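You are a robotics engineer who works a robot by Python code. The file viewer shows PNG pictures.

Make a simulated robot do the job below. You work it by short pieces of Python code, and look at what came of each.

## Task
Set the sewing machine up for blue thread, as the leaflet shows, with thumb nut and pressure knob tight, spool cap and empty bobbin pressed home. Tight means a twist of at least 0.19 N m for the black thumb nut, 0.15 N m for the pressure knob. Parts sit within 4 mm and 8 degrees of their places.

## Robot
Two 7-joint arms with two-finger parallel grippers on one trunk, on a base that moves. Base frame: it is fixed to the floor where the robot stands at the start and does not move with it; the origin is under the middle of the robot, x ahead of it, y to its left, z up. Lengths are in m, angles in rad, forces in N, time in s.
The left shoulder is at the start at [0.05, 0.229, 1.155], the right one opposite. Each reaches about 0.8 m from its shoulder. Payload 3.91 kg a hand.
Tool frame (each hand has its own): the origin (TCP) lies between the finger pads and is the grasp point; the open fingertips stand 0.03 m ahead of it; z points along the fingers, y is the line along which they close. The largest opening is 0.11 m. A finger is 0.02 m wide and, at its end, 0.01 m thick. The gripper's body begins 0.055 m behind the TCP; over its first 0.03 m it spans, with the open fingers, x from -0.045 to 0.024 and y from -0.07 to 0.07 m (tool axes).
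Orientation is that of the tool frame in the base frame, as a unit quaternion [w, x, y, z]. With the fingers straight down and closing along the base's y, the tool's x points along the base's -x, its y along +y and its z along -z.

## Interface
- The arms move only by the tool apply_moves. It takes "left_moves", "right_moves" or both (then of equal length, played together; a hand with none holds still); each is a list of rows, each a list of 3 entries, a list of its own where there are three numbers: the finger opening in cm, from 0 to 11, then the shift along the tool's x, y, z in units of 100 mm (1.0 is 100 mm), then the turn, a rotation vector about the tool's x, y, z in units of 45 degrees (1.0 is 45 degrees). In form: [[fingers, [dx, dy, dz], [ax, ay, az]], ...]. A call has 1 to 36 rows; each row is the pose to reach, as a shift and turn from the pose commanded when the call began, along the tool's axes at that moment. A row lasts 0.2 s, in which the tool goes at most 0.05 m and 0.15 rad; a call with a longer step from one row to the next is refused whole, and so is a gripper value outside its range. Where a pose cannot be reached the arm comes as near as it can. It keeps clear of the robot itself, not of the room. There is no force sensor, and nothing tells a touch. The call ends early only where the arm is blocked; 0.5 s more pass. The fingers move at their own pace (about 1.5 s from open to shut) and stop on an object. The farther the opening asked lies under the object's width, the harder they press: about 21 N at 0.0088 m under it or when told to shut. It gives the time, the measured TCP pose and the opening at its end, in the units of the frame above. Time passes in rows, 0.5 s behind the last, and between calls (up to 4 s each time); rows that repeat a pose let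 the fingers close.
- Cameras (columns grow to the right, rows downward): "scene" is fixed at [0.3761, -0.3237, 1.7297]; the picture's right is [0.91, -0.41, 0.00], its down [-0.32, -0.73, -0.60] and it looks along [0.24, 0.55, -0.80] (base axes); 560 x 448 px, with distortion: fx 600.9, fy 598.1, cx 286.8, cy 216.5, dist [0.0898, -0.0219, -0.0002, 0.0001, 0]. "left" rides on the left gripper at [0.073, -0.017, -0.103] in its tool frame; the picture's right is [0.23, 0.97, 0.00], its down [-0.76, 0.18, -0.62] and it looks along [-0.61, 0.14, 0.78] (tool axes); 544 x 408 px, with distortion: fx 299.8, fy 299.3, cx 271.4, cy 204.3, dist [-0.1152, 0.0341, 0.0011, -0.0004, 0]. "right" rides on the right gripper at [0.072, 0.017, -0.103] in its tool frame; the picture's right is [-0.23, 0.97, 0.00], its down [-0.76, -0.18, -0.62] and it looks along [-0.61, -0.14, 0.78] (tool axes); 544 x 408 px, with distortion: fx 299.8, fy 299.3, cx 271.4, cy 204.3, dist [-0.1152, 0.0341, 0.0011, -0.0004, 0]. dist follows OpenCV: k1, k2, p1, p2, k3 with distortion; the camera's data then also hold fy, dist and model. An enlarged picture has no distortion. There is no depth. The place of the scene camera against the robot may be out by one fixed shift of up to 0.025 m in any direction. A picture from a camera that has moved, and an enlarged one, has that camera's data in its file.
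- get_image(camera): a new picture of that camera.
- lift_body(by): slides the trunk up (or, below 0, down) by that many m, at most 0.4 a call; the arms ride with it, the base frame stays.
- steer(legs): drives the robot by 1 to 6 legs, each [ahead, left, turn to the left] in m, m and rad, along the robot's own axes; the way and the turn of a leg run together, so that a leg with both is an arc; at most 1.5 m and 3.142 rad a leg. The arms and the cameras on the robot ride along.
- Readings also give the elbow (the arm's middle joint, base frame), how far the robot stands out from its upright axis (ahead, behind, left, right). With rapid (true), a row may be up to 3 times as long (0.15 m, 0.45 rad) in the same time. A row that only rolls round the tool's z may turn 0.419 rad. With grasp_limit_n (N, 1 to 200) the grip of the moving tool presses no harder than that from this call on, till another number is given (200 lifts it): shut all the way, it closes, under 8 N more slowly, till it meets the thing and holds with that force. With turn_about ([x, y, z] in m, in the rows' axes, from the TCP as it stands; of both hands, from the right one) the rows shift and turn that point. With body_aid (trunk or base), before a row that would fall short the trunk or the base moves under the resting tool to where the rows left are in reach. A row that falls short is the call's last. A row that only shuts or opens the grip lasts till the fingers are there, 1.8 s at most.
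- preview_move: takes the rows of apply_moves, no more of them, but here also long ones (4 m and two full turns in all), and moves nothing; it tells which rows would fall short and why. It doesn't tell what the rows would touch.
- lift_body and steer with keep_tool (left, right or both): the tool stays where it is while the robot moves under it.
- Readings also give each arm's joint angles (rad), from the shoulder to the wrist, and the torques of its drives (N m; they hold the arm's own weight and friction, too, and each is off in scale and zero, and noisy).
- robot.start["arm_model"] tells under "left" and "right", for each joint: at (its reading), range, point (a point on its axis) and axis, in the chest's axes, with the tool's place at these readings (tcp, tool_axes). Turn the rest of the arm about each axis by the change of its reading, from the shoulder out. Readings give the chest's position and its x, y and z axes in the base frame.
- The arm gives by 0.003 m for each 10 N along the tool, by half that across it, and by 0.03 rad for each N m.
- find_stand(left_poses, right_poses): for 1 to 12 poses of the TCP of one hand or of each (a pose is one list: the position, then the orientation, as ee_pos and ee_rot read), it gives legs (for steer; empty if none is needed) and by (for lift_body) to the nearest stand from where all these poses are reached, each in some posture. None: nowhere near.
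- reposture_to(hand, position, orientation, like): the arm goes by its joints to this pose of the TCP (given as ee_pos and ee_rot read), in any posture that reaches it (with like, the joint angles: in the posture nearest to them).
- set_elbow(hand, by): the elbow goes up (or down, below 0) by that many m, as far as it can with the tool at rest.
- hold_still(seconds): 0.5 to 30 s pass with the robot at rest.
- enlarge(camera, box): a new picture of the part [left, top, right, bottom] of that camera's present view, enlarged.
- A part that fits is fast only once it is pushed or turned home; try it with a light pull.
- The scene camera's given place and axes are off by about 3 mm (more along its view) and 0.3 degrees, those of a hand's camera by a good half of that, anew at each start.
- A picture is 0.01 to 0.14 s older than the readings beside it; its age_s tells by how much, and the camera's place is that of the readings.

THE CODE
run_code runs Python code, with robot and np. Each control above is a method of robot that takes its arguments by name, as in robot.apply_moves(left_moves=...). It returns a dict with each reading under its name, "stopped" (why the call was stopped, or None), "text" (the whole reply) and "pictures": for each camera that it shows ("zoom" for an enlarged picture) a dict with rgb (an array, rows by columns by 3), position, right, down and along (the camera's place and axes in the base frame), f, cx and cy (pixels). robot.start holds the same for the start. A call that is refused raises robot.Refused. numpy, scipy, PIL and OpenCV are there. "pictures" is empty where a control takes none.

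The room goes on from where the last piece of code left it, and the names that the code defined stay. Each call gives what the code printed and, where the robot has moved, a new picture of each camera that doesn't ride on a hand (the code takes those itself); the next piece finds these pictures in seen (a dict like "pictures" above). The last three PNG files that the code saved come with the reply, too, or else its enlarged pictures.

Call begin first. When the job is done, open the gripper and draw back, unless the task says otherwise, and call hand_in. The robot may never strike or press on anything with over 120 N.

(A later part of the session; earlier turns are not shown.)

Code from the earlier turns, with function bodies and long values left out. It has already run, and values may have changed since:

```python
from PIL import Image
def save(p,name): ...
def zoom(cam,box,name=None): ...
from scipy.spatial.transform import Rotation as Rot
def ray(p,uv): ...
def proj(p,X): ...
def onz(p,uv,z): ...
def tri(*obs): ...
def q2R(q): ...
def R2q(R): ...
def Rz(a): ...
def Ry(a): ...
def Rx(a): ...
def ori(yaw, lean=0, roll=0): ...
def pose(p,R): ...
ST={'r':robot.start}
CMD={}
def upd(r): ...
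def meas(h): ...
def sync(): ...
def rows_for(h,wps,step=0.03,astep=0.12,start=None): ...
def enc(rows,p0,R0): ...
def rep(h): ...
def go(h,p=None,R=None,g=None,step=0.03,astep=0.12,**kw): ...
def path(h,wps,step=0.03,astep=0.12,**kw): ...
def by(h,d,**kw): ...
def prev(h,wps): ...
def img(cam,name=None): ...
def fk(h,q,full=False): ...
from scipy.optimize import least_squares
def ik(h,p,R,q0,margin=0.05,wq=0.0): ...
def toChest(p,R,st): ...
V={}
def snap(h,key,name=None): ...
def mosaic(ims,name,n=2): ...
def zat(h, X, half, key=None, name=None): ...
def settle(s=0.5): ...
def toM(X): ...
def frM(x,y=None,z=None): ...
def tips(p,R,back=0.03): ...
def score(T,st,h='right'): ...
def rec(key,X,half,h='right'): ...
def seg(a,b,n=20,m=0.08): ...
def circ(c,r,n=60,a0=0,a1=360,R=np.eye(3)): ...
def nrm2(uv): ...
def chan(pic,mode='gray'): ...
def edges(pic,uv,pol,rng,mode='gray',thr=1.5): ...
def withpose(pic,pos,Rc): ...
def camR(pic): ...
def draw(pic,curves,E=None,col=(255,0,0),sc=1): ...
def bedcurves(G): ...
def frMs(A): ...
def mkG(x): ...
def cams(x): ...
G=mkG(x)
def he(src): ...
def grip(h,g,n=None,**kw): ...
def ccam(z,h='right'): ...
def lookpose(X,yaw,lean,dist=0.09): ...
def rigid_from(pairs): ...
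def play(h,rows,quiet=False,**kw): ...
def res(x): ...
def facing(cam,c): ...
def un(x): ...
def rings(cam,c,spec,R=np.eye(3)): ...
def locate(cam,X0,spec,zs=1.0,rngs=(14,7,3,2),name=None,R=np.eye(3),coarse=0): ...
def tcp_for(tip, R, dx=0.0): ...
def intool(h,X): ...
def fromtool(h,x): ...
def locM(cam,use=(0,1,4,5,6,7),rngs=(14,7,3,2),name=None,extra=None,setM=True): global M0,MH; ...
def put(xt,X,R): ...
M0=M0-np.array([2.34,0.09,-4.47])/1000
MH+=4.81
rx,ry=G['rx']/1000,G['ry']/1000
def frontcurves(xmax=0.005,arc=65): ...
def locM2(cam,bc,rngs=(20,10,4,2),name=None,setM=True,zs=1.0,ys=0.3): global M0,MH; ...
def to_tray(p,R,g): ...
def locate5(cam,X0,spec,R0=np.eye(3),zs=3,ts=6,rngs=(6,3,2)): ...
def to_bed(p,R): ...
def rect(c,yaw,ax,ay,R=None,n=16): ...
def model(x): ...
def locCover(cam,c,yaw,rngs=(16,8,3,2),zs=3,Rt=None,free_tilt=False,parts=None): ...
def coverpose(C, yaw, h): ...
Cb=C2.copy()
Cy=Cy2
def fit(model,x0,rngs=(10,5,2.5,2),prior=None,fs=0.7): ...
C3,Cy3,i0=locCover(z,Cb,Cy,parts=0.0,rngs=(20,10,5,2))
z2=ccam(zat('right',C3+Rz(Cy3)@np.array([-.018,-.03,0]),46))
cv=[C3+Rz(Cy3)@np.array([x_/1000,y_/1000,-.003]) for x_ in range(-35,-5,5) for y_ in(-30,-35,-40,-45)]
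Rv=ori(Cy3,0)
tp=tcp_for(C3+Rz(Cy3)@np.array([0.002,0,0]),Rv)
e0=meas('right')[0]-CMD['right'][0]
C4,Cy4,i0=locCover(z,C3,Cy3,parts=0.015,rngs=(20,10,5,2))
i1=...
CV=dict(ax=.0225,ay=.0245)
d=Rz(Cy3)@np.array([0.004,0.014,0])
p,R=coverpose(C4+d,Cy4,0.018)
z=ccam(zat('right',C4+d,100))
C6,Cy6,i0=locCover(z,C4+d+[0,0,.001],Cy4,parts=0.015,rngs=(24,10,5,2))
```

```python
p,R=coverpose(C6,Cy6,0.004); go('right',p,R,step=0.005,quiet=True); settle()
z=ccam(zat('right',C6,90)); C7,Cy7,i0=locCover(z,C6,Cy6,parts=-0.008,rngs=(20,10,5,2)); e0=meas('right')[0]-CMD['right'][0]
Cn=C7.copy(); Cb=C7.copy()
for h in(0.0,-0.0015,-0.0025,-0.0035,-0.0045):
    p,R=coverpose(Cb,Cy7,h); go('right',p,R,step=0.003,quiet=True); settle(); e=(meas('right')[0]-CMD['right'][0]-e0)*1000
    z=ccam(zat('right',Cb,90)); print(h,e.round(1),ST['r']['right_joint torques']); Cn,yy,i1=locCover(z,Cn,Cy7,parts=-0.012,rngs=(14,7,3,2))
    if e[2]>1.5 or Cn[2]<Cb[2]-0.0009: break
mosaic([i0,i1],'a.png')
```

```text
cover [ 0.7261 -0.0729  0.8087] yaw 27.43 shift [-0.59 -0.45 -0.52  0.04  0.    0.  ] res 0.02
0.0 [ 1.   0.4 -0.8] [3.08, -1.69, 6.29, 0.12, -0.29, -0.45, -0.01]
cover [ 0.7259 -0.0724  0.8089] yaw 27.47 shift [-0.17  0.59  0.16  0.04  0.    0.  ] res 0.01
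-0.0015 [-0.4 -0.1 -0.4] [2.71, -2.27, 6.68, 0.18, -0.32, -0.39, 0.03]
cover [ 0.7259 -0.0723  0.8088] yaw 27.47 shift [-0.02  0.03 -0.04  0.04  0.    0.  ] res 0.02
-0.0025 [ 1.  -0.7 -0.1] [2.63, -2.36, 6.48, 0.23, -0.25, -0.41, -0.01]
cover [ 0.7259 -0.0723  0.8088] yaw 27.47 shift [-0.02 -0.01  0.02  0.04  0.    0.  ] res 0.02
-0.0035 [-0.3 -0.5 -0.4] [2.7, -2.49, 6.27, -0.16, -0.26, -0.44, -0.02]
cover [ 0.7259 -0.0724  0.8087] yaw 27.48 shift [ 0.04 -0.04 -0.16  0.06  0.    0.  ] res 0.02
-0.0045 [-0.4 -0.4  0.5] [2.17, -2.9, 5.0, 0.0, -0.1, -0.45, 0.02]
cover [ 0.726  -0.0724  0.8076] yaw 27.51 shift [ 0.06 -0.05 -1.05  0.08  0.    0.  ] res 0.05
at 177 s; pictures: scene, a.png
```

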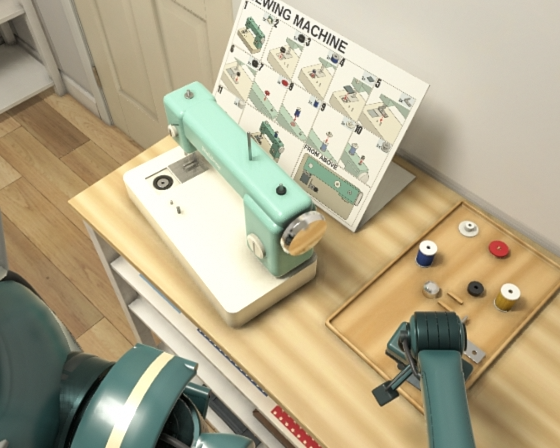

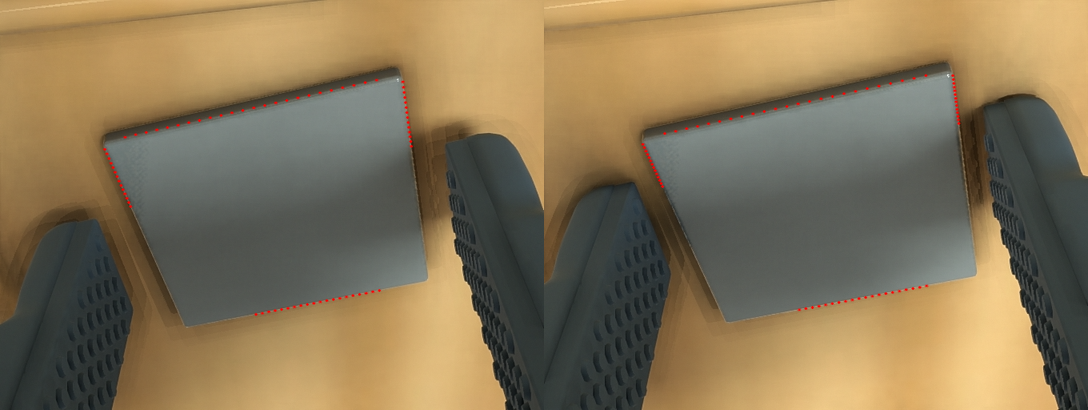

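```python
p,R=coverpose(Cb+[0,0.0004,0],Cy7,-0.0031); go('right',p,R,quiet=True)
print(grip('right',0)); settle()
by('right',[0,0,0.025],step=0.005); settle()
z=ccam(zat('right',Cb+[0,0,.025],85)); Ch,Cyh,i0=locCover(z,Cb+[0,0,.025],Cy7,parts=-0.013,rngs=(14,7,3,2),free_tilt=True)
Ch,Cyh,i0=locCover(z,Cb+[0,0,.025],Cy7,parts=-0.013,rngs=(14,7,3,2))
held=intool('right',Ch); heldR=CMD['right'][1].T@Rz(Cyh); print(held*1000,Cyh-Cy7)
mosaic([i0,img('right')],'a.png')
```

```text
0.0489
right t=180.7 pos [ 0.7187 -0.0761  0.8625] err mm [-0.4  0.1  0.5] rot err deg [ 0.09 -0.2  -0.11] w 0.0489 elbow [0.5229, -0.3473, 1.0718]
cover [ 0.7254 -0.0728  0.8346] yaw 27.80 shift [-0.71  0.16  0.92  0.37  1.26 -1.62] res 0.03
cover [ 0.7253 -0.0729  0.834 ] yaw 27.57 shift [-0.77  0.08  0.31  0.14  0.    0.  ] res 0.11
[-1.612   0.0724 28.7837] 0.13964749892959816
at 181 s; pictures: scene, a.png
```

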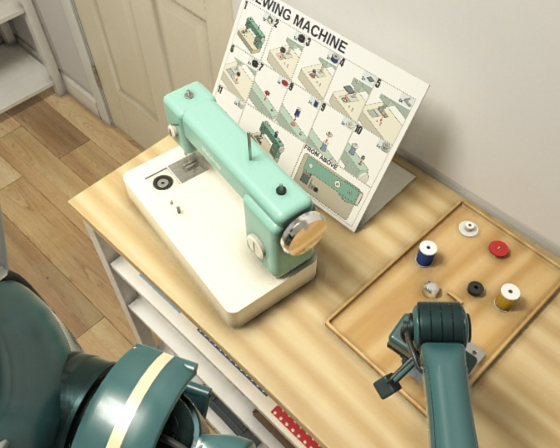

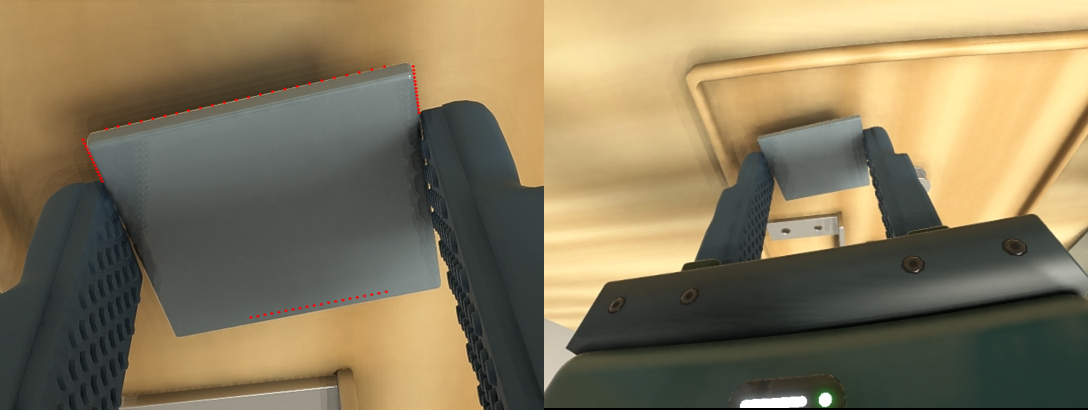

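```python
def covermodel(cam,cc,R,parts=-0.013,th=.003):
    ax,ay=CV['ax'],CV['ay']
    def S(p,q,n): return seg(cc+R@np.array(p),cc+R@np.array(q),n)
    return [(cam,S([-ax,-ay,-th],[-ax,ay,-th],20),0),(cam,S([-ax,ay,0],[parts,ay,0],10),0),(cam,S([ax,ay,0],[ax,-ay,0],24),0),(cam,S([parts,-ay,0],[-ax,-ay,0],10),0),
            (cam,S([.012,ay,0],[ax,ay,0],8),0),(cam,S([ax,-ay,0],[.008,-ay,0],8),0)]
cr=np.array([[-1,-1,0],[-1,1,0],[1,1,0],[1,-1,0]])*[CV['ax'],CV['ay'],0]
uv=np.array([(86,146),(414,76),(441,286),(177,337)])
def RR(x): return Rz(Cy7)@Rot.from_rotvec(np.radians(x[3:6])).as_matrix()
s=least_squares(lambda x:(proj(z,Ch+x[:3]/1000+cr@RR(x).T)-uv).ravel(),np.zeros(6)); print(s.x,s.fun)
x,E,m=fit(lambda x:covermodel(z,Ch+x[:3]/1000,RR(x),th=x[6]/1000),np.r_[s.x,3],rngs=(5,3,2),prior=lambda x:np.array([(x[6]-3)/.5])); print(x,m)
held=intool('right',Ch+x[:3]/1000); heldR=CMD['right'][1].T@RR(x); print(held*1000)
Image.fromarray(draw(z,[c[1] for c in covermodel(z,Ch+x[:3]/1000,RR(x),th=x[6]/1000)],sc=2)).save('a.png')
```

```text
[ 2.0111  1.055  -0.4063  0.1395  0.9076  0.0929] [ 0.369   0.9387 -0.0432 -0.9072  0.0446  0.9131 -0.4488 -0.9309]
[ 1.9045  1.0184 -0.4501 -0.1331  0.2705  0.1128  3.1697] 0.030570233516104516
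[-3.646   0.099  29.6376]
at 181 s; pictures: a.png
```

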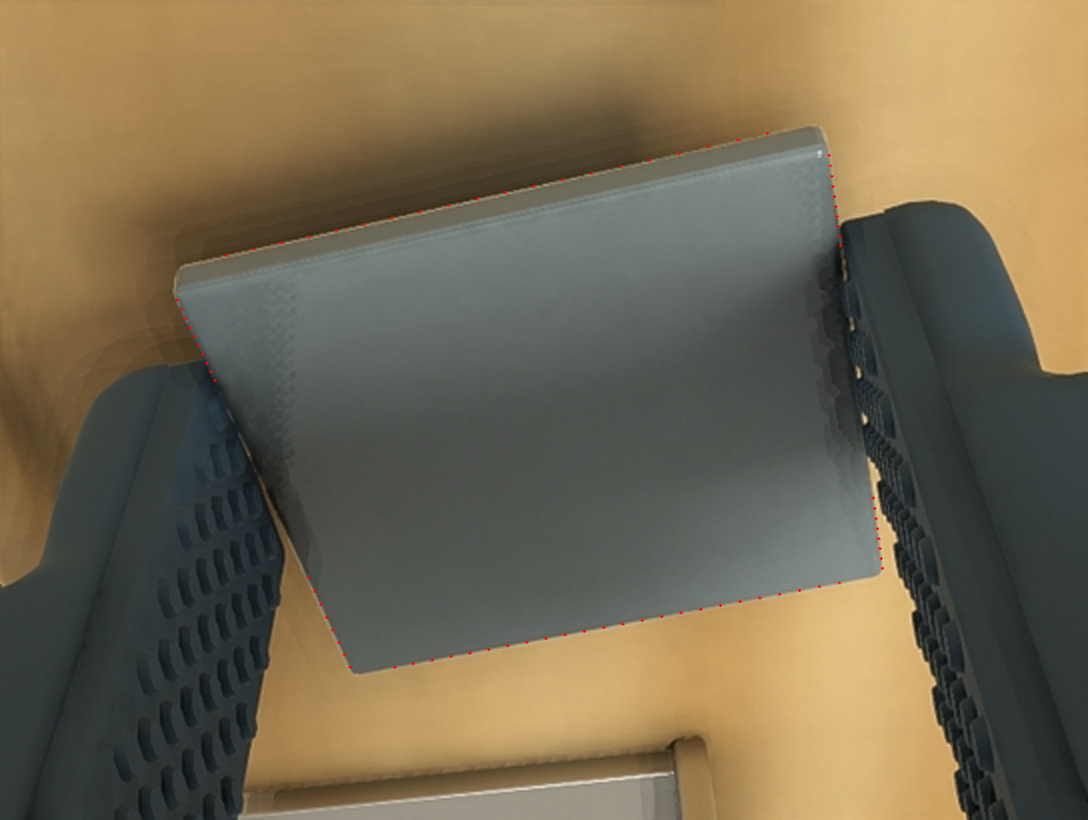

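```python
RB=ori(MH-0.11,11)
to_bed(put(held,frM(0,0,.045),RB),RB)
z=ccam(zat('right',frM(0.012,0,0.01),100)); i0=locM2(z,frontcurves(0.0,60)[:3]+[(circ([0,0,G['wz']/1000],G['wr']/1000,24,120,240),-1)],rngs=(24,10,4,2))
def coverinhand(z):
    C=fromtool('right',held); R=CMD['right'][1]@heldR
    f=lambda x:(C+x[:3]/1000,R@Rot.from_rotvec(np.radians(x[3:6])).as_matrix())
    x,E,m=fit(lambda x:covermodel(z,*f(x),th=.00317),np.zeros(6),rngs=(4,2),prior=lambda x:x[3:]/1.); C,R=f(x)
    print('cover in hand moved',x.round(2),'res %.2f'%m,'in M',(toM(C)*1000).round(2),np.degrees(Rot.from_matrix(Rz(MH).T@R).as_rotvec()).round(2)); return C,R
coverinhand(z)
RB=ori(MH-0.11,11); go('right',put(held,frM(0,0,.014),RB),RB,step=0.006); settle(); rep('right')
z=ccam(zat('right',frM(0.0,0,0.005),85)); i1=locM2(z,frontcurves(-0.014,55)[:3],rngs=(16,8,3,2),zs=.5); coverinhand(z)
mosaic([i0,i1],'a.png')
```

```text
right t=190.7 pos [0.4591 0.4324 0.9295] err mm [-0.  -1.6  0.5] rot err deg [-0.08  0.13  0.02] w 0.0489 elbow [0.5209, 0.1462, 1.1624]
machine shift mm,deg [ 1.54  0.88  1.16 -0.04] -> [0.4696 0.437  0.8568] 12.74 res 0.02 
cover in hand moved [-0.07 -0.11  0.1   0.01  0.05  0.01] res 0.03 in M [-1.78 -0.62 43.94] [-0.12  0.32  0.05]
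right t=192.0 pos [0.4605 0.4346 0.8978] err mm [-0.2 -0.3 -1.4] rot err deg [-0.08  0.13  0.06] w 0.0489 elbow [0.5215, 0.1456, 1.1439]
right t=192.5 pos [0.461  0.4322 0.8996] err mm [ 0.3 -2.7  0.4] rot err deg [-0.08  0.13  0.06] w 0.0489 elbow [0.5256, 0.1498, 1.1493]
machine shift mm,deg [-0.77 -0.37  0.12 -0.06] -> [0.4689 0.4366 0.8569] 12.68 res 0.01 
cover in hand moved [-0.09 -0.04  0.07  0.14  0.19  0.17] res 0.26 in M [ 0.74  0.18 13.95] [0.01 0.46 0.23]
at 193 s; pictures: scene, a.png
```

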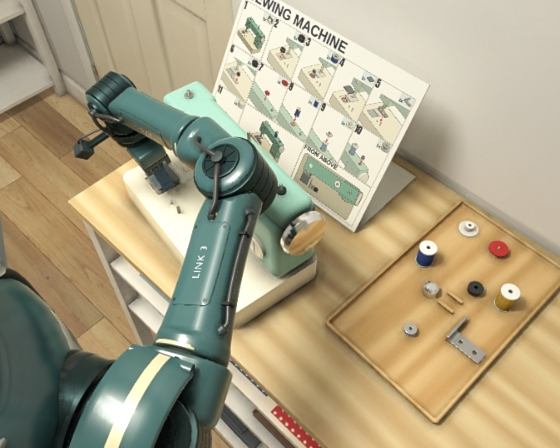

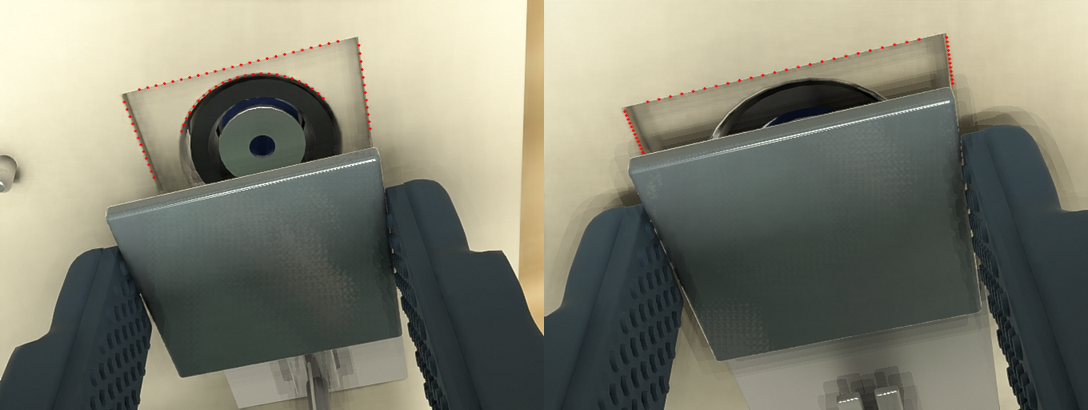

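```python
RB=ori(MH-0.15,11); go('right',put(held,frM(0,0,.0065),RB),RB,step=0.003); settle(); rep('right')
z=ccam(zat('right',frM(0.0,0,0.003),80)); i0=locM2(z,frontcurves(-0.0205,55)[:3],rngs=(10,5,3,2),zs=.3); coverinhand(z)
go('right',put(held,frM(0,0,.004),RB),RB,step=0.003); settle(); rep('right')
z=ccam(zat('right',frM(0.0,0,0.003),75)); Image.fromarray(draw(z,[frMs(c) for c in rect([0,0,0],0,rx,ry)],sc=2)).save('b.png'); coverinhand(z)
Image.fromarray(i0).save('a.png')
```

```text
right t=193.6 pos [0.4599 0.4342 0.8914] err mm [ 0.  -0.3 -0.4] rot err deg [-0.08  0.13  0.16] w 0.0489 elbow [0.5255, 0.1485, 1.1402]
right t=194.1 pos [0.4603 0.4341 0.8918] err mm [ 0.4 -0.4 -0. ] rot err deg [-0.08  0.13  0.16] w 0.0489 elbow [0.5196, 0.1476, 1.1432]
machine shift mm,deg [-0.47 -0.59  0.12 -0.05] -> [0.4684 0.436  0.8571] 12.63 res 0.02 
cover in hand moved [ 0.05 -0.07 -0.1   0.11  0.14  0.13] res 0.24 in M [0.62 0.4  6.28] [-0.02  0.41  0.15]
right t=194.5 pos [0.4605 0.4348 0.8897] err mm [1.1 0.9 0.3] rot err deg [-0.08  0.13  0.16] w 0.0489 elbow [0.5223, 0.152, 1.14]
right t=195.0 pos [0.4603 0.4348 0.8897] err mm [0.9 0.9 0.3] rot err deg [-0.08  0.13  0.16] w 0.0489 elbow [0.5223, 0.152, 1.14]
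cover in hand moved [-0.08 -0.14  0.11 -0.21  0.22 -0.15] res 0.24 in M [-0.11 -0.12  4.11] [-0.35  0.49 -0.13]
at 195 s; pictures: scene, b.png, a.png
```

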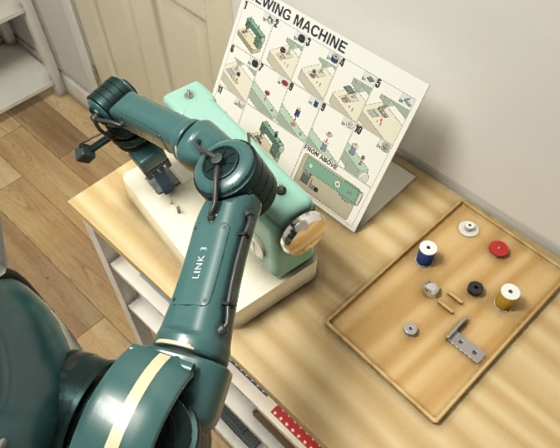

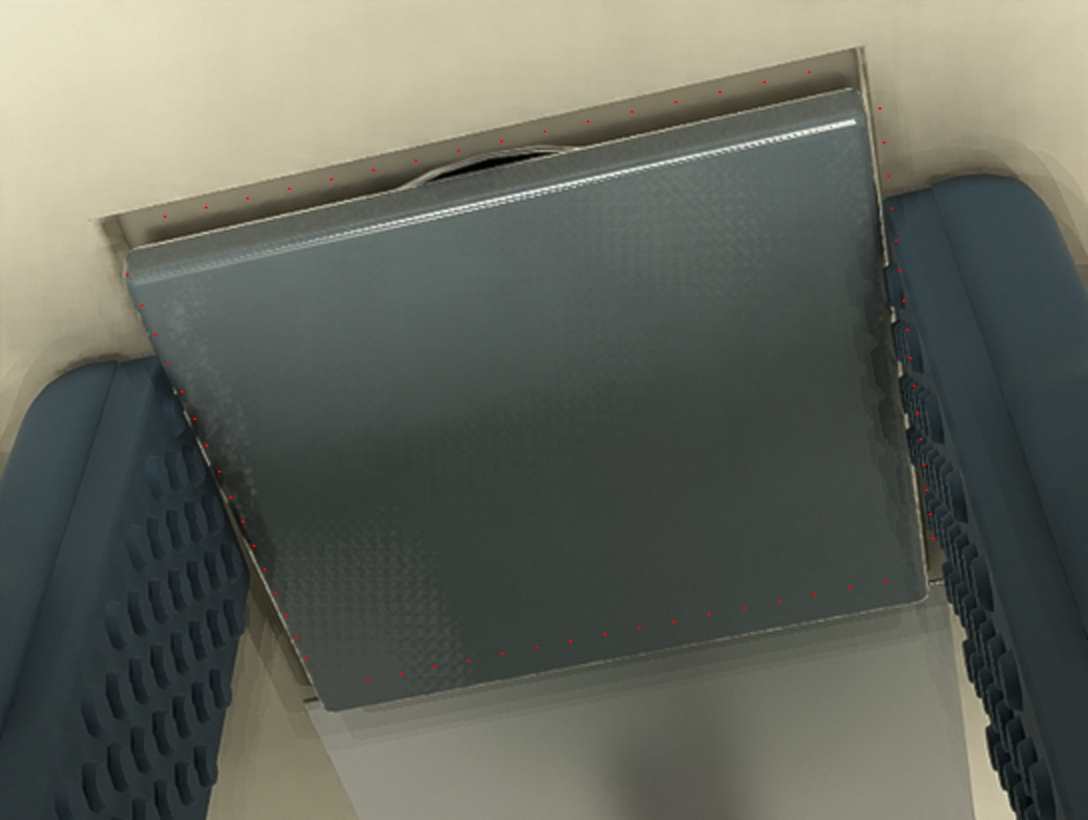

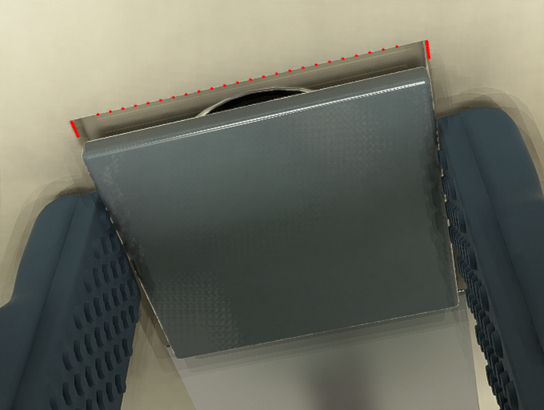

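```python
for it in range(5):
    i0=locM2(z,frontcurves(-0.021,55)[:3],rngs=(12,6,3,2),zs=.3); e=toM(fromtool('right',held)); print('cover at',(e*1000).round(2))
    if np.abs(e[:2]).max()<0.0003: break
    go('right',put(held,frM(0,0,.004),RB),RB,step=0.003,quiet=True); settle()
    z=ccam(zat('right',frM(0.0,0,0.003),75))
Image.fromarray(draw(z,[frMs(c) for c in rect([0,0,0],0,rx,ry)],sc=2)).save('b.png'); coverinhand(z)
```

```text
machine shift mm,deg [-0.62 -0.6  -0.42 -0.01] -> [0.4678 0.4354 0.8566] 12.61 res 0.00 
cover at [0.74 0.45 4.42]
machine shift mm,deg [ 1.58 -0.44 -1.4  -0.01] -> [0.4694 0.435  0.8552] 12.6 res 0.01 
cover at [-1.44  0.78  5.4 ]
machine shift mm,deg [-0.03  0.39 -0.21  0.  ] -> [0.4693 0.4354 0.855 ] 12.61 res 0.01 
cover at [-0.06 -0.39  4.21]
machine shift mm,deg [-0.04  0.37 -0.17  0.01] -> [0.4693 0.4357 0.8548] 12.62 res 0.03 
cover at [-0.04 -0.37  4.17]
machine shift mm,deg [-0.07  0.37 -0.13 -0.  ] -> [0.4692 0.4361 0.8547] 12.62 res 0.00 
cover at [-0.01 -0.38  4.13]
cover in hand moved [-0.86  0.07  1.   -0.74  0.79 -0.61] res 0.13 in M [-0.83  0.26  5.  ] [-0.88  1.06 -0.58]
at 199 s; pictures: scene, b.png
```

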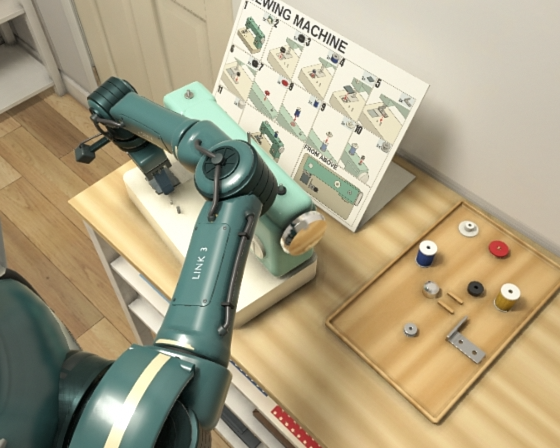

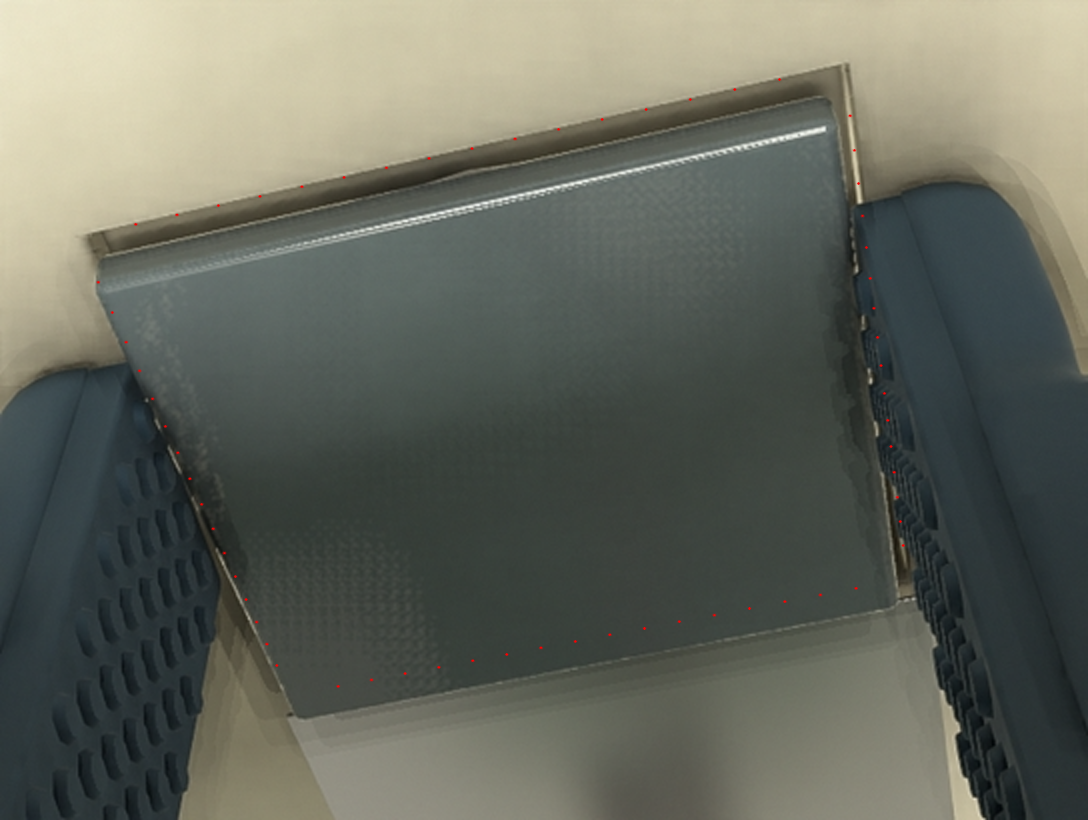

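```python
def inM(z,uv,h): return (toM(onz(z,uv,M0[2]+h/1000))*1000).round(2)
def two(u,v): return ((u+.5)/2-.5,(v+.5)/2-.5)
print('recess corners',inM(z,two(86,234),0),inM(z,two(849,63),0))
print('front bottom',inM(z,two(200,236),.4),inM(z,two(700,123),.4))
print('back top',inM(z,two(350,709),3.5),inM(z,two(850,616),3.5))
print('sides',inM(z,two(99,290),3.2),inM(z,two(290,700),3.2),inM(z,two(835,135),3.2),inM(z,two(896,590),3.2))
print('needle plate front',inM(z,two(288,715),.4),inM(z,two(910,599),.4))
rep('right')
```

```text
recess corners [-23.66 -24.96   0.  ] [-23.63  25.98   0.  ]
front bottom [-21.86 -17.61   0.4 ] [-21.98  16.14   0.4 ]
back top [ 22.9  -20.24   3.5 ] [22.98 20.63  3.5 ]
sides [-21.36 -24.66   3.2 ] [ 20.85 -24.7    3.2 ] [-20.83  24.32   3.2 ] [21.35 24.44  3.2 ]
needle plate front [ 25.55 -26.42   0.4 ] [25.65 25.64  0.4 ]
right t=199.4 pos [0.4596 0.4323 0.8901] err mm [-0.6 -1.7  3. ] rot err deg [-0.11  0.24  0.27] w 0.0489 elbow [0.5226, 0.1473, 1.1421]
at 199 s; pictures: none, as the robot has not moved
```

```python
by('right',Rz(MH)@np.array([-0.0002,-0.0006,0.0013]),quiet=True); settle(); rep('right')
z=ccam(zat('right',frM(0.0,0,0.003),75)); i0=locM2(z,frontcurves(-0.021,55)[:3],rngs=(12,6,3,2),zs=.5); e=toM(fromtool('right',held))*1000; print('cover at',e.round(2))
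ims=[i0]
if abs(e[0]+0.4)<0.6 and abs(e[1])<0.6 and e[2]<5:
    print(grip('right',5.4)); settle()
    by('right',[0,0,0.025],step=0.006); go('right',CMD['right'][0]+Rz(MH)@np.array([-.003,0,.015]),g=7,step=0.01); settle()
    z=ccam(zat('right',frM(0.005,0,0.0),80)); ims.append(z)
mosaic(ims,'a.png')
```

```text
right t=200.4 pos [0.4596 0.4322 0.8901] err mm [-0.6 -1.2  1.7] rot err deg [-0.11  0.24  0.27] w 0.0489 elbow [0.5219, 0.1486, 1.1409]
machine shift mm,deg [-0.16 -0.15  1.15  0.03] -> [0.4691 0.436  0.8559] 12.64 res 0.01 
cover at [-0.01 -0.48  4.15]
0.0535
right t=203.1 pos [0.4598 0.4331 0.9124] err mm [-0.4 -0.3 -1. ] rot err deg [-0.1   0.26  0.15] w 0.0538 elbow [0.526, 0.1459, 1.1517]
right t=204.0 pos [0.4581 0.4313 0.9264] err mm [ 0.9 -1.4 -2. ] rot err deg [-0.1   0.26  0.15] w 0.0698 elbow [0.5184, 0.144, 1.1587]
at 205 s; pictures: scene, a.png
```

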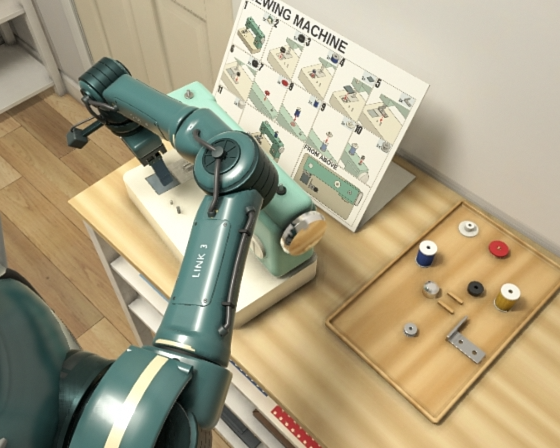

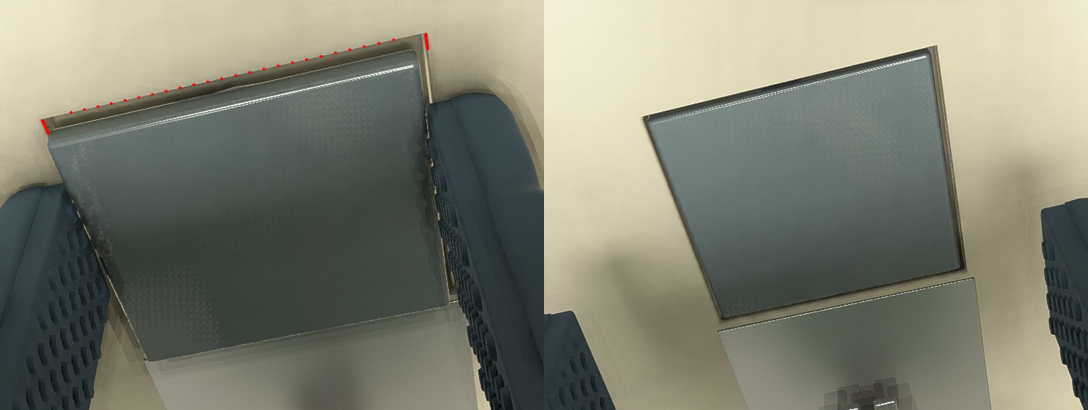

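```python
Xp=frM(-.014,-.07,.008)
for k,(yw,ln,d) in {'p1':(MH,11,.075),'p2':(MH+50,15,.075),'p3':(MH,40,.07)}.items():
    p,R=lookpose(Xp,yw,ln,d); go('right',p,R,g=11,step=0.012,quiet=True); settle(); rep('right'); rec(k,Xp,46); rec(k+'w',frM(0,-.035,0),130)
mosaic([V[k+s] for k in('p1','p2','p3') for s in('','w')],'a.png')
```

```text
right t=207.0 pos [0.4443 0.3551 0.9344] err mm [-1.  -3.8 -0.8] rot err deg [-0.11  0.37  0.04] w 0.1099 elbow [0.56, 0.0994, 1.1892]
right t=209.7 pos [0.4563 0.3364 0.9329] err mm [-0.2 -0.7 -0.3] rot err deg [-0.18  0.07  0.21] w 0.1099 elbow [0.5982, 0.0486, 1.179]
right t=212.5 pos [0.4184 0.3535 0.9099] err mm [0.5 0.8 0.1] rot err deg [-0.09 -0.02  0.03] w 0.1099 elbow [0.5017, 0.148, 1.185]
at 212 s; pictures: scene, a.png
```

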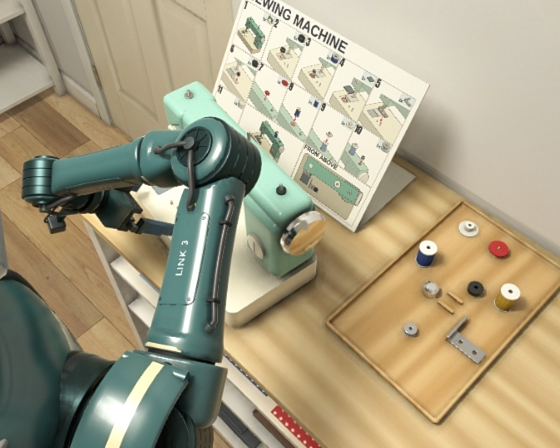

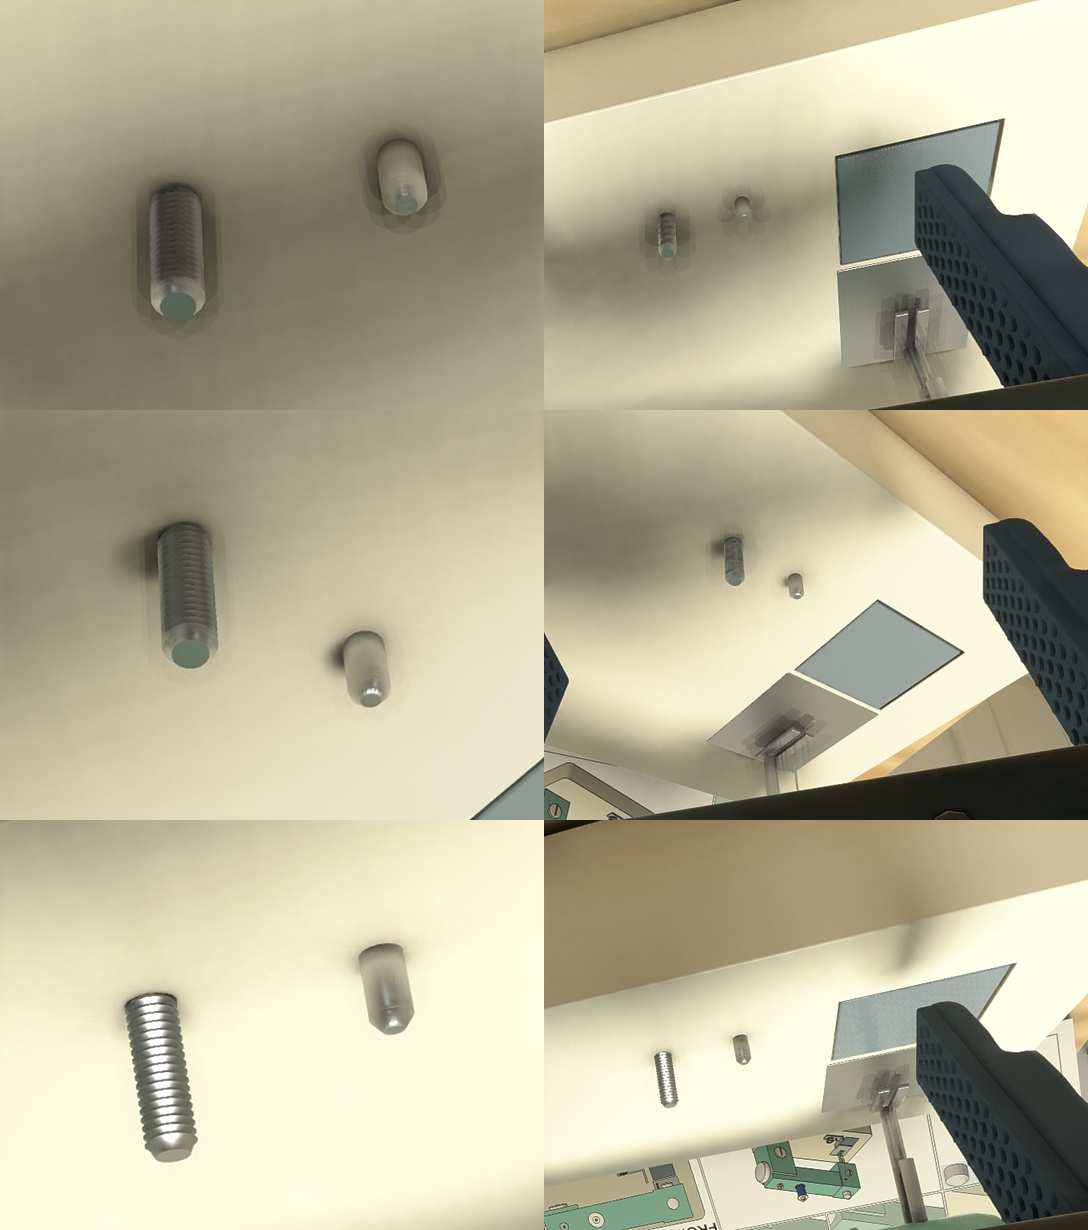

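```python
def camshift(cam,bc,rngs=(8,4,2)):
    f=lambda x:withpose(cam,cam['position']+x[:3]/1000,Rot.from_rotvec(np.radians(x[3:])).as_matrix()@camR(cam))
    chan(cam)
    x,E,m=fit(lambda x:[(f(x),frMs(c[0]))+tuple(c[1:]) for c in bc],np.zeros(6),rngs=rngs,prior=lambda x:np.r_[x[:3]/3,x[3:]/.15]*.5); print('cam shift',x.round(2),round(m,2)); return x,f(x)
g_={k:v/1000 for k,v in G.items()}
NP=[(seg([g_['nx0'],-g_['ny'],.0004],[g_['nx1'],-g_['ny'],.0004]),0),(seg([g_['nx1'],-g_['ny'],.0004],[g_['nx1'],-.012,.0004],8),0)]
cams={};ims=[]
for k in('p1','p2','p3'):
    bc=frontcurves(0.023)[:2]+[(seg([-rx,ry,0],[0.023 if k=='p2' else -.008,ry,0],12),1)]+NP
    x,cw=camshift(ccam(V[k+'w']),bc); cams[k]=withpose(V[k],cw['position'],camR(cw)); ims.append(draw(cw,[frMs(c[0]) for c in bc]))
for n,o in {'stud':[(178,306),(190.5,244),(171,334)],'pin':[(405.5,204),(371,290),(393,209)]}.items():
    X,e=tri(*zip(cams.values(),o)); print(n,toM(X)*1000,e*1000)
c=cams['p3']
for n,(u1,u2,X) in {'stud':((125,177),(177,174),frM(-.014,-.0836,.001)),'pin':((359,135),(404,129),frM(-.014,-.0572,.001))}.items():
    print(n,'dia',np.linalg.norm(np.subtract(u1,u2))/c['f']*((X-c['position'])@c['along'])*1000)
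mosaic(ims,'a.png')
```

```text
cam shift [ 0.32 -0.88 -1.22  0.03  0.37  0.04] 0.02
cam shift [-0.11  0.51 -1.53 -0.01  0.01  0.02] 0.0
cam shift [-0.69  0.36 -1.1   0.01  0.08  0.04] 0.02
stud [-14.2259 -82.717   18.3904] [0.2248 0.1742 0.2038]
pin [-14.227  -56.7911   9.414 ] [0.1309 0.1462 0.1365]
stud dia 5.794888288478436
pin dia 4.95404106393484
at 212 s; pictures: a.png
```

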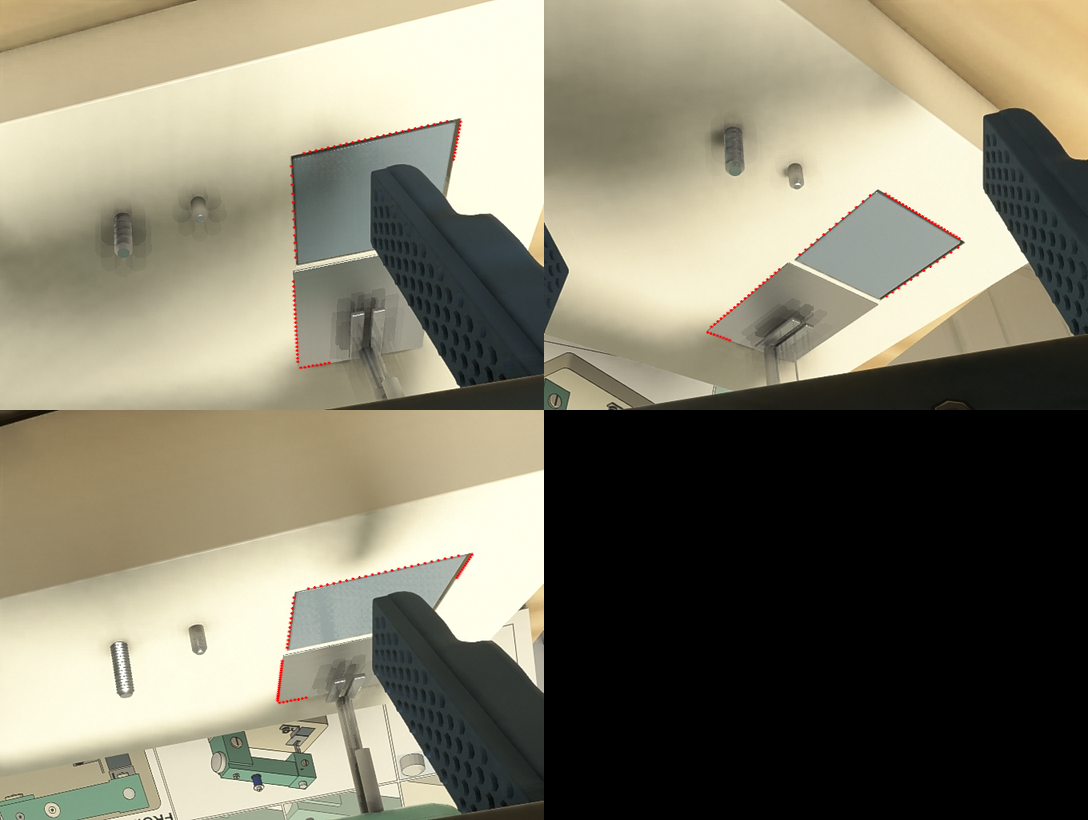

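```python
STUD=np.array([-14.23,-82.75,18.4])/1000; PIN=np.array([-14.23,-56.78,9.4])/1000
Xg=np.array([0.815,-0.045,0.81])
go('right',frM(-.06,-.06,.10),ori(13,20),step=0.015,quiet=True)
p,R=lookpose(Xg,20,0,0.075); to_tray(p,R,10); rec('g1',Xg,85)
p,R=lookpose(Xg,20,28,0.07); go('right',p,R,step=0.015); settle(); rec('g2',Xg,85)
p,R=lookpose(Xg,-45,5,0.075); go('right',p,R,step=0.015); settle(); rec('g3',Xg,85)
mosaic([V['g1'],V['g2'],V['g3']],'a.png')
```

```text
right t=223.1 pos [ 0.8046 -0.0512  0.8839] err mm [ 0.9 -2.1 -1.1] rot err deg [-0.04  0.23 -0.3 ] w 0.0999 elbow [0.5976, -0.2699, 1.0908]
right t=224.5 pos [ 0.7753 -0.06    0.8657] err mm [ 1.1 -0.1 -0.5] rot err deg [ 0.02 -0.21  0.06] w 0.0999 elbow [0.5298, -0.3444, 1.0623]
right t=227.3 pos [ 0.8019 -0.033   0.8831] err mm [-0.  -1.1 -0.6] rot err deg [-0.06 -0.07 -0.12] w 0.0999 elbow [0.6086, -0.2583, 1.0912]
at 228 s; pictures: scene, a.png
```

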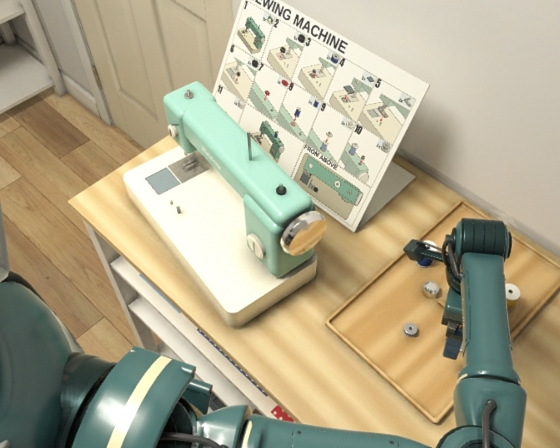

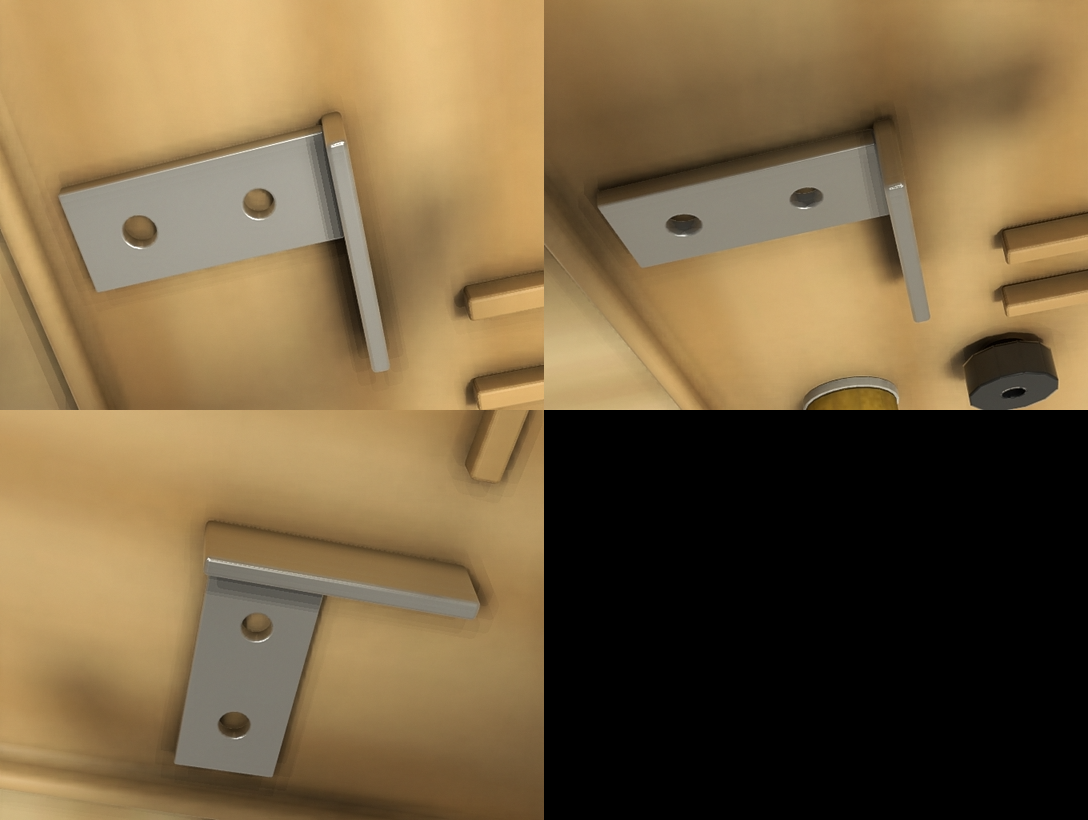

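```python
gc=[ccam(V[k]) for k in('g1','g2','g3')]
go_={'hA':[(139.5,231.5),(139.5,225),(234,315)],'hB':[(258.5,203.5),(262,198.5),(256.5,217)],
'pFR':[(59,197),(55,205),(175,354)],'pBR':[(97,292),(98,267),(273,367)],'pBL':[(341,239),(344,215),(325,186)],
'fF':[(338,145),(352,186),(207,158)],'fB':[(381,372),(379,321),(478,201)]}
GP={}
for n,o in go_.items():
    X,e=tri(*zip(gc,o)); GP[n]=X
d=GP['hB']-GP['hA']; Gy=np.degrees(np.arctan2(-d[0],d[1])); print(Gy,np.linalg.norm(d))
for n,o in go_.items():
    X,e=tri(*zip(gc,o)); print(n,X,(Rz(Gy).T@(X-GP['hA'])*1000).round(1),(e*1000).round(1))
c=gc[0]
for w,n in((35.5,'hA'),(32,'hB'),(18,'fB')): print(w/c['f']*((GP[n]-c['position'])@c['along'])*1000)
for uv in[(466,292),(470,320),(476,385)]: print(Rz(Gy).T@(onz(c,uv,.810)-GP['hA'])*1000)
```

```text
20.886485149076858 0.026010691934783357
hA [ 0.8222 -0.0715  0.8083] [0. 0. 0.] [0.5 0.2 0.4]
hB [ 0.8129 -0.0472  0.8084] [ 0.  26.   0.1] [0.5 0.2 0.4]
pFR [ 0.8162 -0.0885  0.8081] [-11.6 -13.7  -0.2] [0.4 0.3 0.6]
pBR [ 0.8384 -0.0802  0.808 ] [ 12.  -13.8  -0.3] [0.4 0.1 0.4]
pBL [ 0.8178 -0.0302  0.8113] [10.6 40.1  2.9] [1.6 1.9 3.1]
fF [ 0.794  -0.035   0.8203] [-13.3  44.1  12. ] [0.7 0.3 0.9]
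fB [ 0.844  -0.0161  0.8199] [40.1 44.  11.6] [0.5 0.2 0.4]
7.534580172005867
6.653958254323929
3.9851591219685387
[30.3139 65.9602  1.6813]
[37.8042 66.1004  1.6813]
[56.3472 65.6961  1.6813]
at 228 s; pictures: none, as the robot has not moved
```

```python
GD=dict(rA=3.75,rB=3.3,x0=-12.,x1=12.,y0=-14.,th=3.)
def guidemodel(cam,c,R,holeB=True,ymax=.03,GD=GD):
    g={k:v/1000 for k,v in GD.items()}
    def S(p,q,n): return seg(c+R@np.array(p),c+R@np.array(q),n)
    L=[(cam,circ(c,g['rA'],24,R=R),0),(cam,S([g['x1'],g['y0'],0],[g['x1'],ymax,0],20),0,'rb'),(cam,S([g['x0'],g['y0'],0],[g['x1'],g['y0'],0],14),0,'rb'),(cam,S([g['x0'],g['y0'],0],[g['x0'],ymax,0],20),0,'rb')]
    if holeB: L.append((cam,circ(c+R@np.array([0,.026,0]),g['rB'],20,R=R),0))
    return L
def locGuide(cam,c,R,rngs=(14,7,3,2),tilt=0.3,zs=2,**kw):
    f=lambda x:(c+x[:3]/1000,R@Rot.from_rotvec(np.radians(x[3:6])).as_matrix())
    x,E,m=fit(lambda x:guidemodel(cam,*f(x),**kw),np.zeros(6),rngs=rngs,prior=lambda x:np.r_[x[2]/zs,x[3:5]/tilt])
    C,R2=f(x); print('guide',C,'shift',x.round(2),'res %.2f'%m); return C,R2,draw(cam,[k[1] for k in guidemodel(cam,C,R2,**kw)])
Gc=GP['hA'].copy(); GR_=Rz(Gy)
# refine the dimensions on the steep view
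def model(x): return guidemodel(gc[0],Gc+np.r_[x[:2],0]/1000,Rz(Gy+x[2]),GD=dict(zip(['rA','rB','x0','x1','y0'],x[3:]),th=3))
x,E,m=fit(model,[0,0,0,3.75,3.3,-12,12,-14],rngs=(5,3,2)); print(x,m); GD.update(dict(zip(['rA','rB','x0','x1','y0'],x[3:])))
def fencepose(C,R,h,lean=8):
    yaw=np.degrees(np.arctan2(R[1,0],R[0,0])); Rt=ori(yaw,lean); return tcp_for(C+R@np.array([-.008,.044,0])+[0,0,h],Rt,0.010),Rt
p,R=fencepose(Gc,GR_,0.04); go('right',p,R,g=1.6,step=0.012,quiet=True); grip('right',1.6)
p,R=fencepose(Gc,GR_,0.02); go('right',p,R,step=0.008); settle()
z=ccam(zat('right',Gc+GR_@np.array([0,.018,0]),85)); Gc,GR_,i0=locGuide(z,Gc,GR_)
mosaic([i0,img('right')],'a.png')
```

```text
[ -0.4746   0.3478   0.1517   3.6877   3.3199 -11.8819  11.9389 -13.9535] 0.011005021466883372
right t=231.6 pos [ 0.8024 -0.0334  0.8596] err mm [-2.  -2.2  0.2] rot err deg [ 0.08 -0.15 -0.2 ] w 0.0156 elbow [0.592, -0.2722, 1.08]
guide [ 0.8237 -0.0716  0.807 ] shift [ 1.53 -0.11 -1.29 -0.03 -0.01 -0.01] res 0.02
at 232 s; pictures: scene, a.png
```

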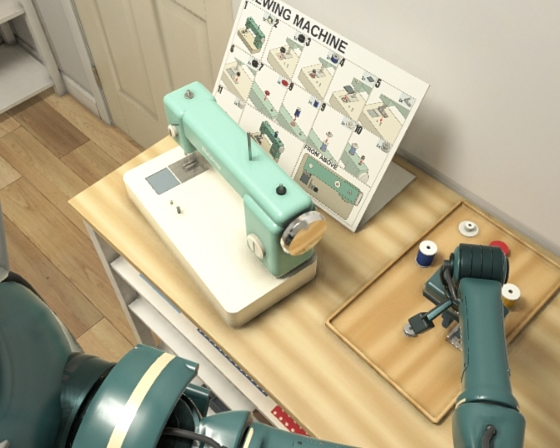

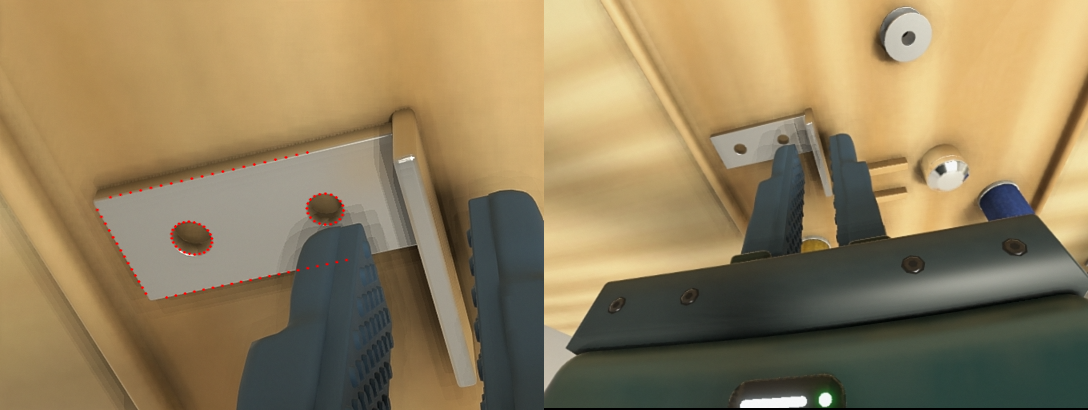

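```python
def fencepose(C,R,h,lean=13):
    yaw=np.degrees(np.arctan2(R[1,0],R[0,0])); Rt=ori(yaw,lean); return tcp_for(C+R@np.array([.003,.044,0])+[0,0,h],Rt,0.010),Rt
p,R=fencepose(Gc,GR_,0.026); go('right',p,R,step=0.008,quiet=True)
p,R=fencepose(Gc,GR_,0.015); go('right',p,R,step=0.005); settle()
z=ccam(zat('right',Gc+GR_@np.array([0,.018,0]),85)); Gc,GR_,i0=locGuide(z,Gc,GR_,ymax=.022)
p,R=fencepose(Gc,GR_,0.002); go('right',p,R,step=0.004); settle()
z=ccam(zat('right',Gc+GR_@np.array([0,.018,0]),85)); Gc2,GR2,i1=locGuide(z,Gc,GR_,ymax=.018)
print('fence in tool',intool('right',Gc2+GR2@np.array([.013,.044,0]))*1000)
mosaic([i0,i1],'a.png')
```

```text
right t=233.8 pos [ 0.8129 -0.0282  0.8527] err mm [-0.8  0.2 -0.8] rot err deg [ 0.23 -0.15 -0.21] w 0.0156 elbow [0.5867, -0.2825, 1.08]
guide [ 0.8234 -0.0721  0.8075] shift [-0.35 -0.51  0.44  0.02 -0.09  0.01] res 0.02
right t=235.5 pos [ 0.8125 -0.0289  0.8397] err mm [-0.8 -0.  -1.2] rot err deg [ 0.25 -0.27 -0.22] w 0.0156 elbow [0.5935, -0.2808, 1.0784]
guide [ 0.823  -0.0721  0.808 ] shift [-0.41  0.06  0.51 -0.01  0.02 -0.03] res 0.04
fence in tool [ 0.9199  0.1989 33.6212]
at 236 s; pictures: scene, a.png
```

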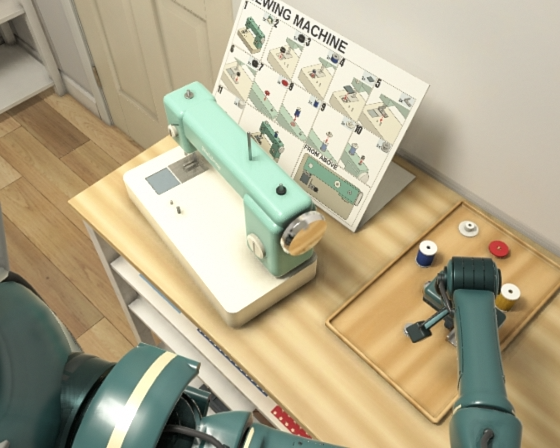

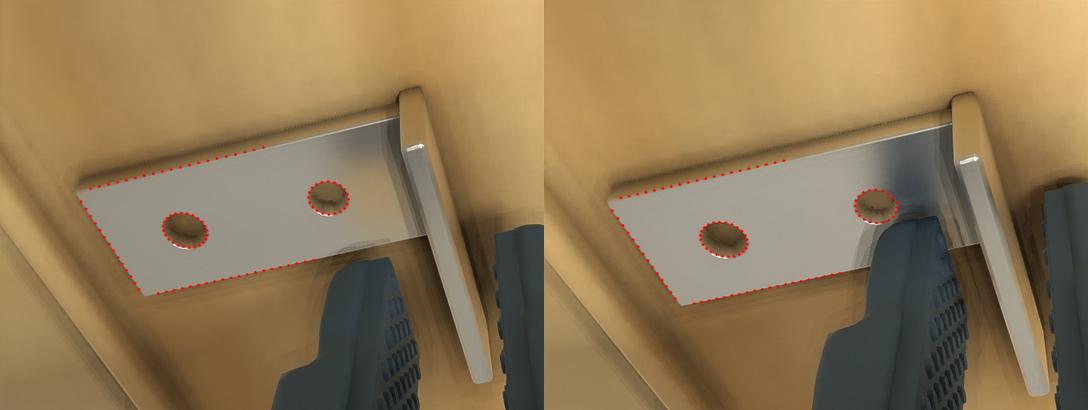

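```python
print(grip('right',0)); settle()
by('right',[0,0,0.03],step=0.006); settle()
z=ccam(zat('right',Gc2+GR_@np.array([0,.018,.03]),85)); Gh,GRh,i1=locGuide(z,Gc2+[0,0,.03],GR2,ymax=.018,tilt=4,rngs=(16,8,4,2))
held=intool('right',Gh); heldR=CMD['right'][1].T@GRh; print(held*1000,Rot.from_matrix(GRh).as_euler('zyx',degrees=True))
Image.fromarray(i1).save('a.png')
```

```text
0.0033
right t=238.3 pos [ 0.8122 -0.0293  0.8698] err mm [-1.1 -0.4 -1.1] rot err deg [ 0.23 -0.15 -0.22] w 0.0032 elbow [0.59, -0.28, 1.0795]
guide [ 0.823  -0.0724  0.8381] shift [ 0.07 -0.29  0.1   0.34  0.21  0.2 ] res 0.03
[ 13.6267 -44.0906  30.5919] [21.0506  0.2375  0.2518]
at 239 s; pictures: scene, a.png
```

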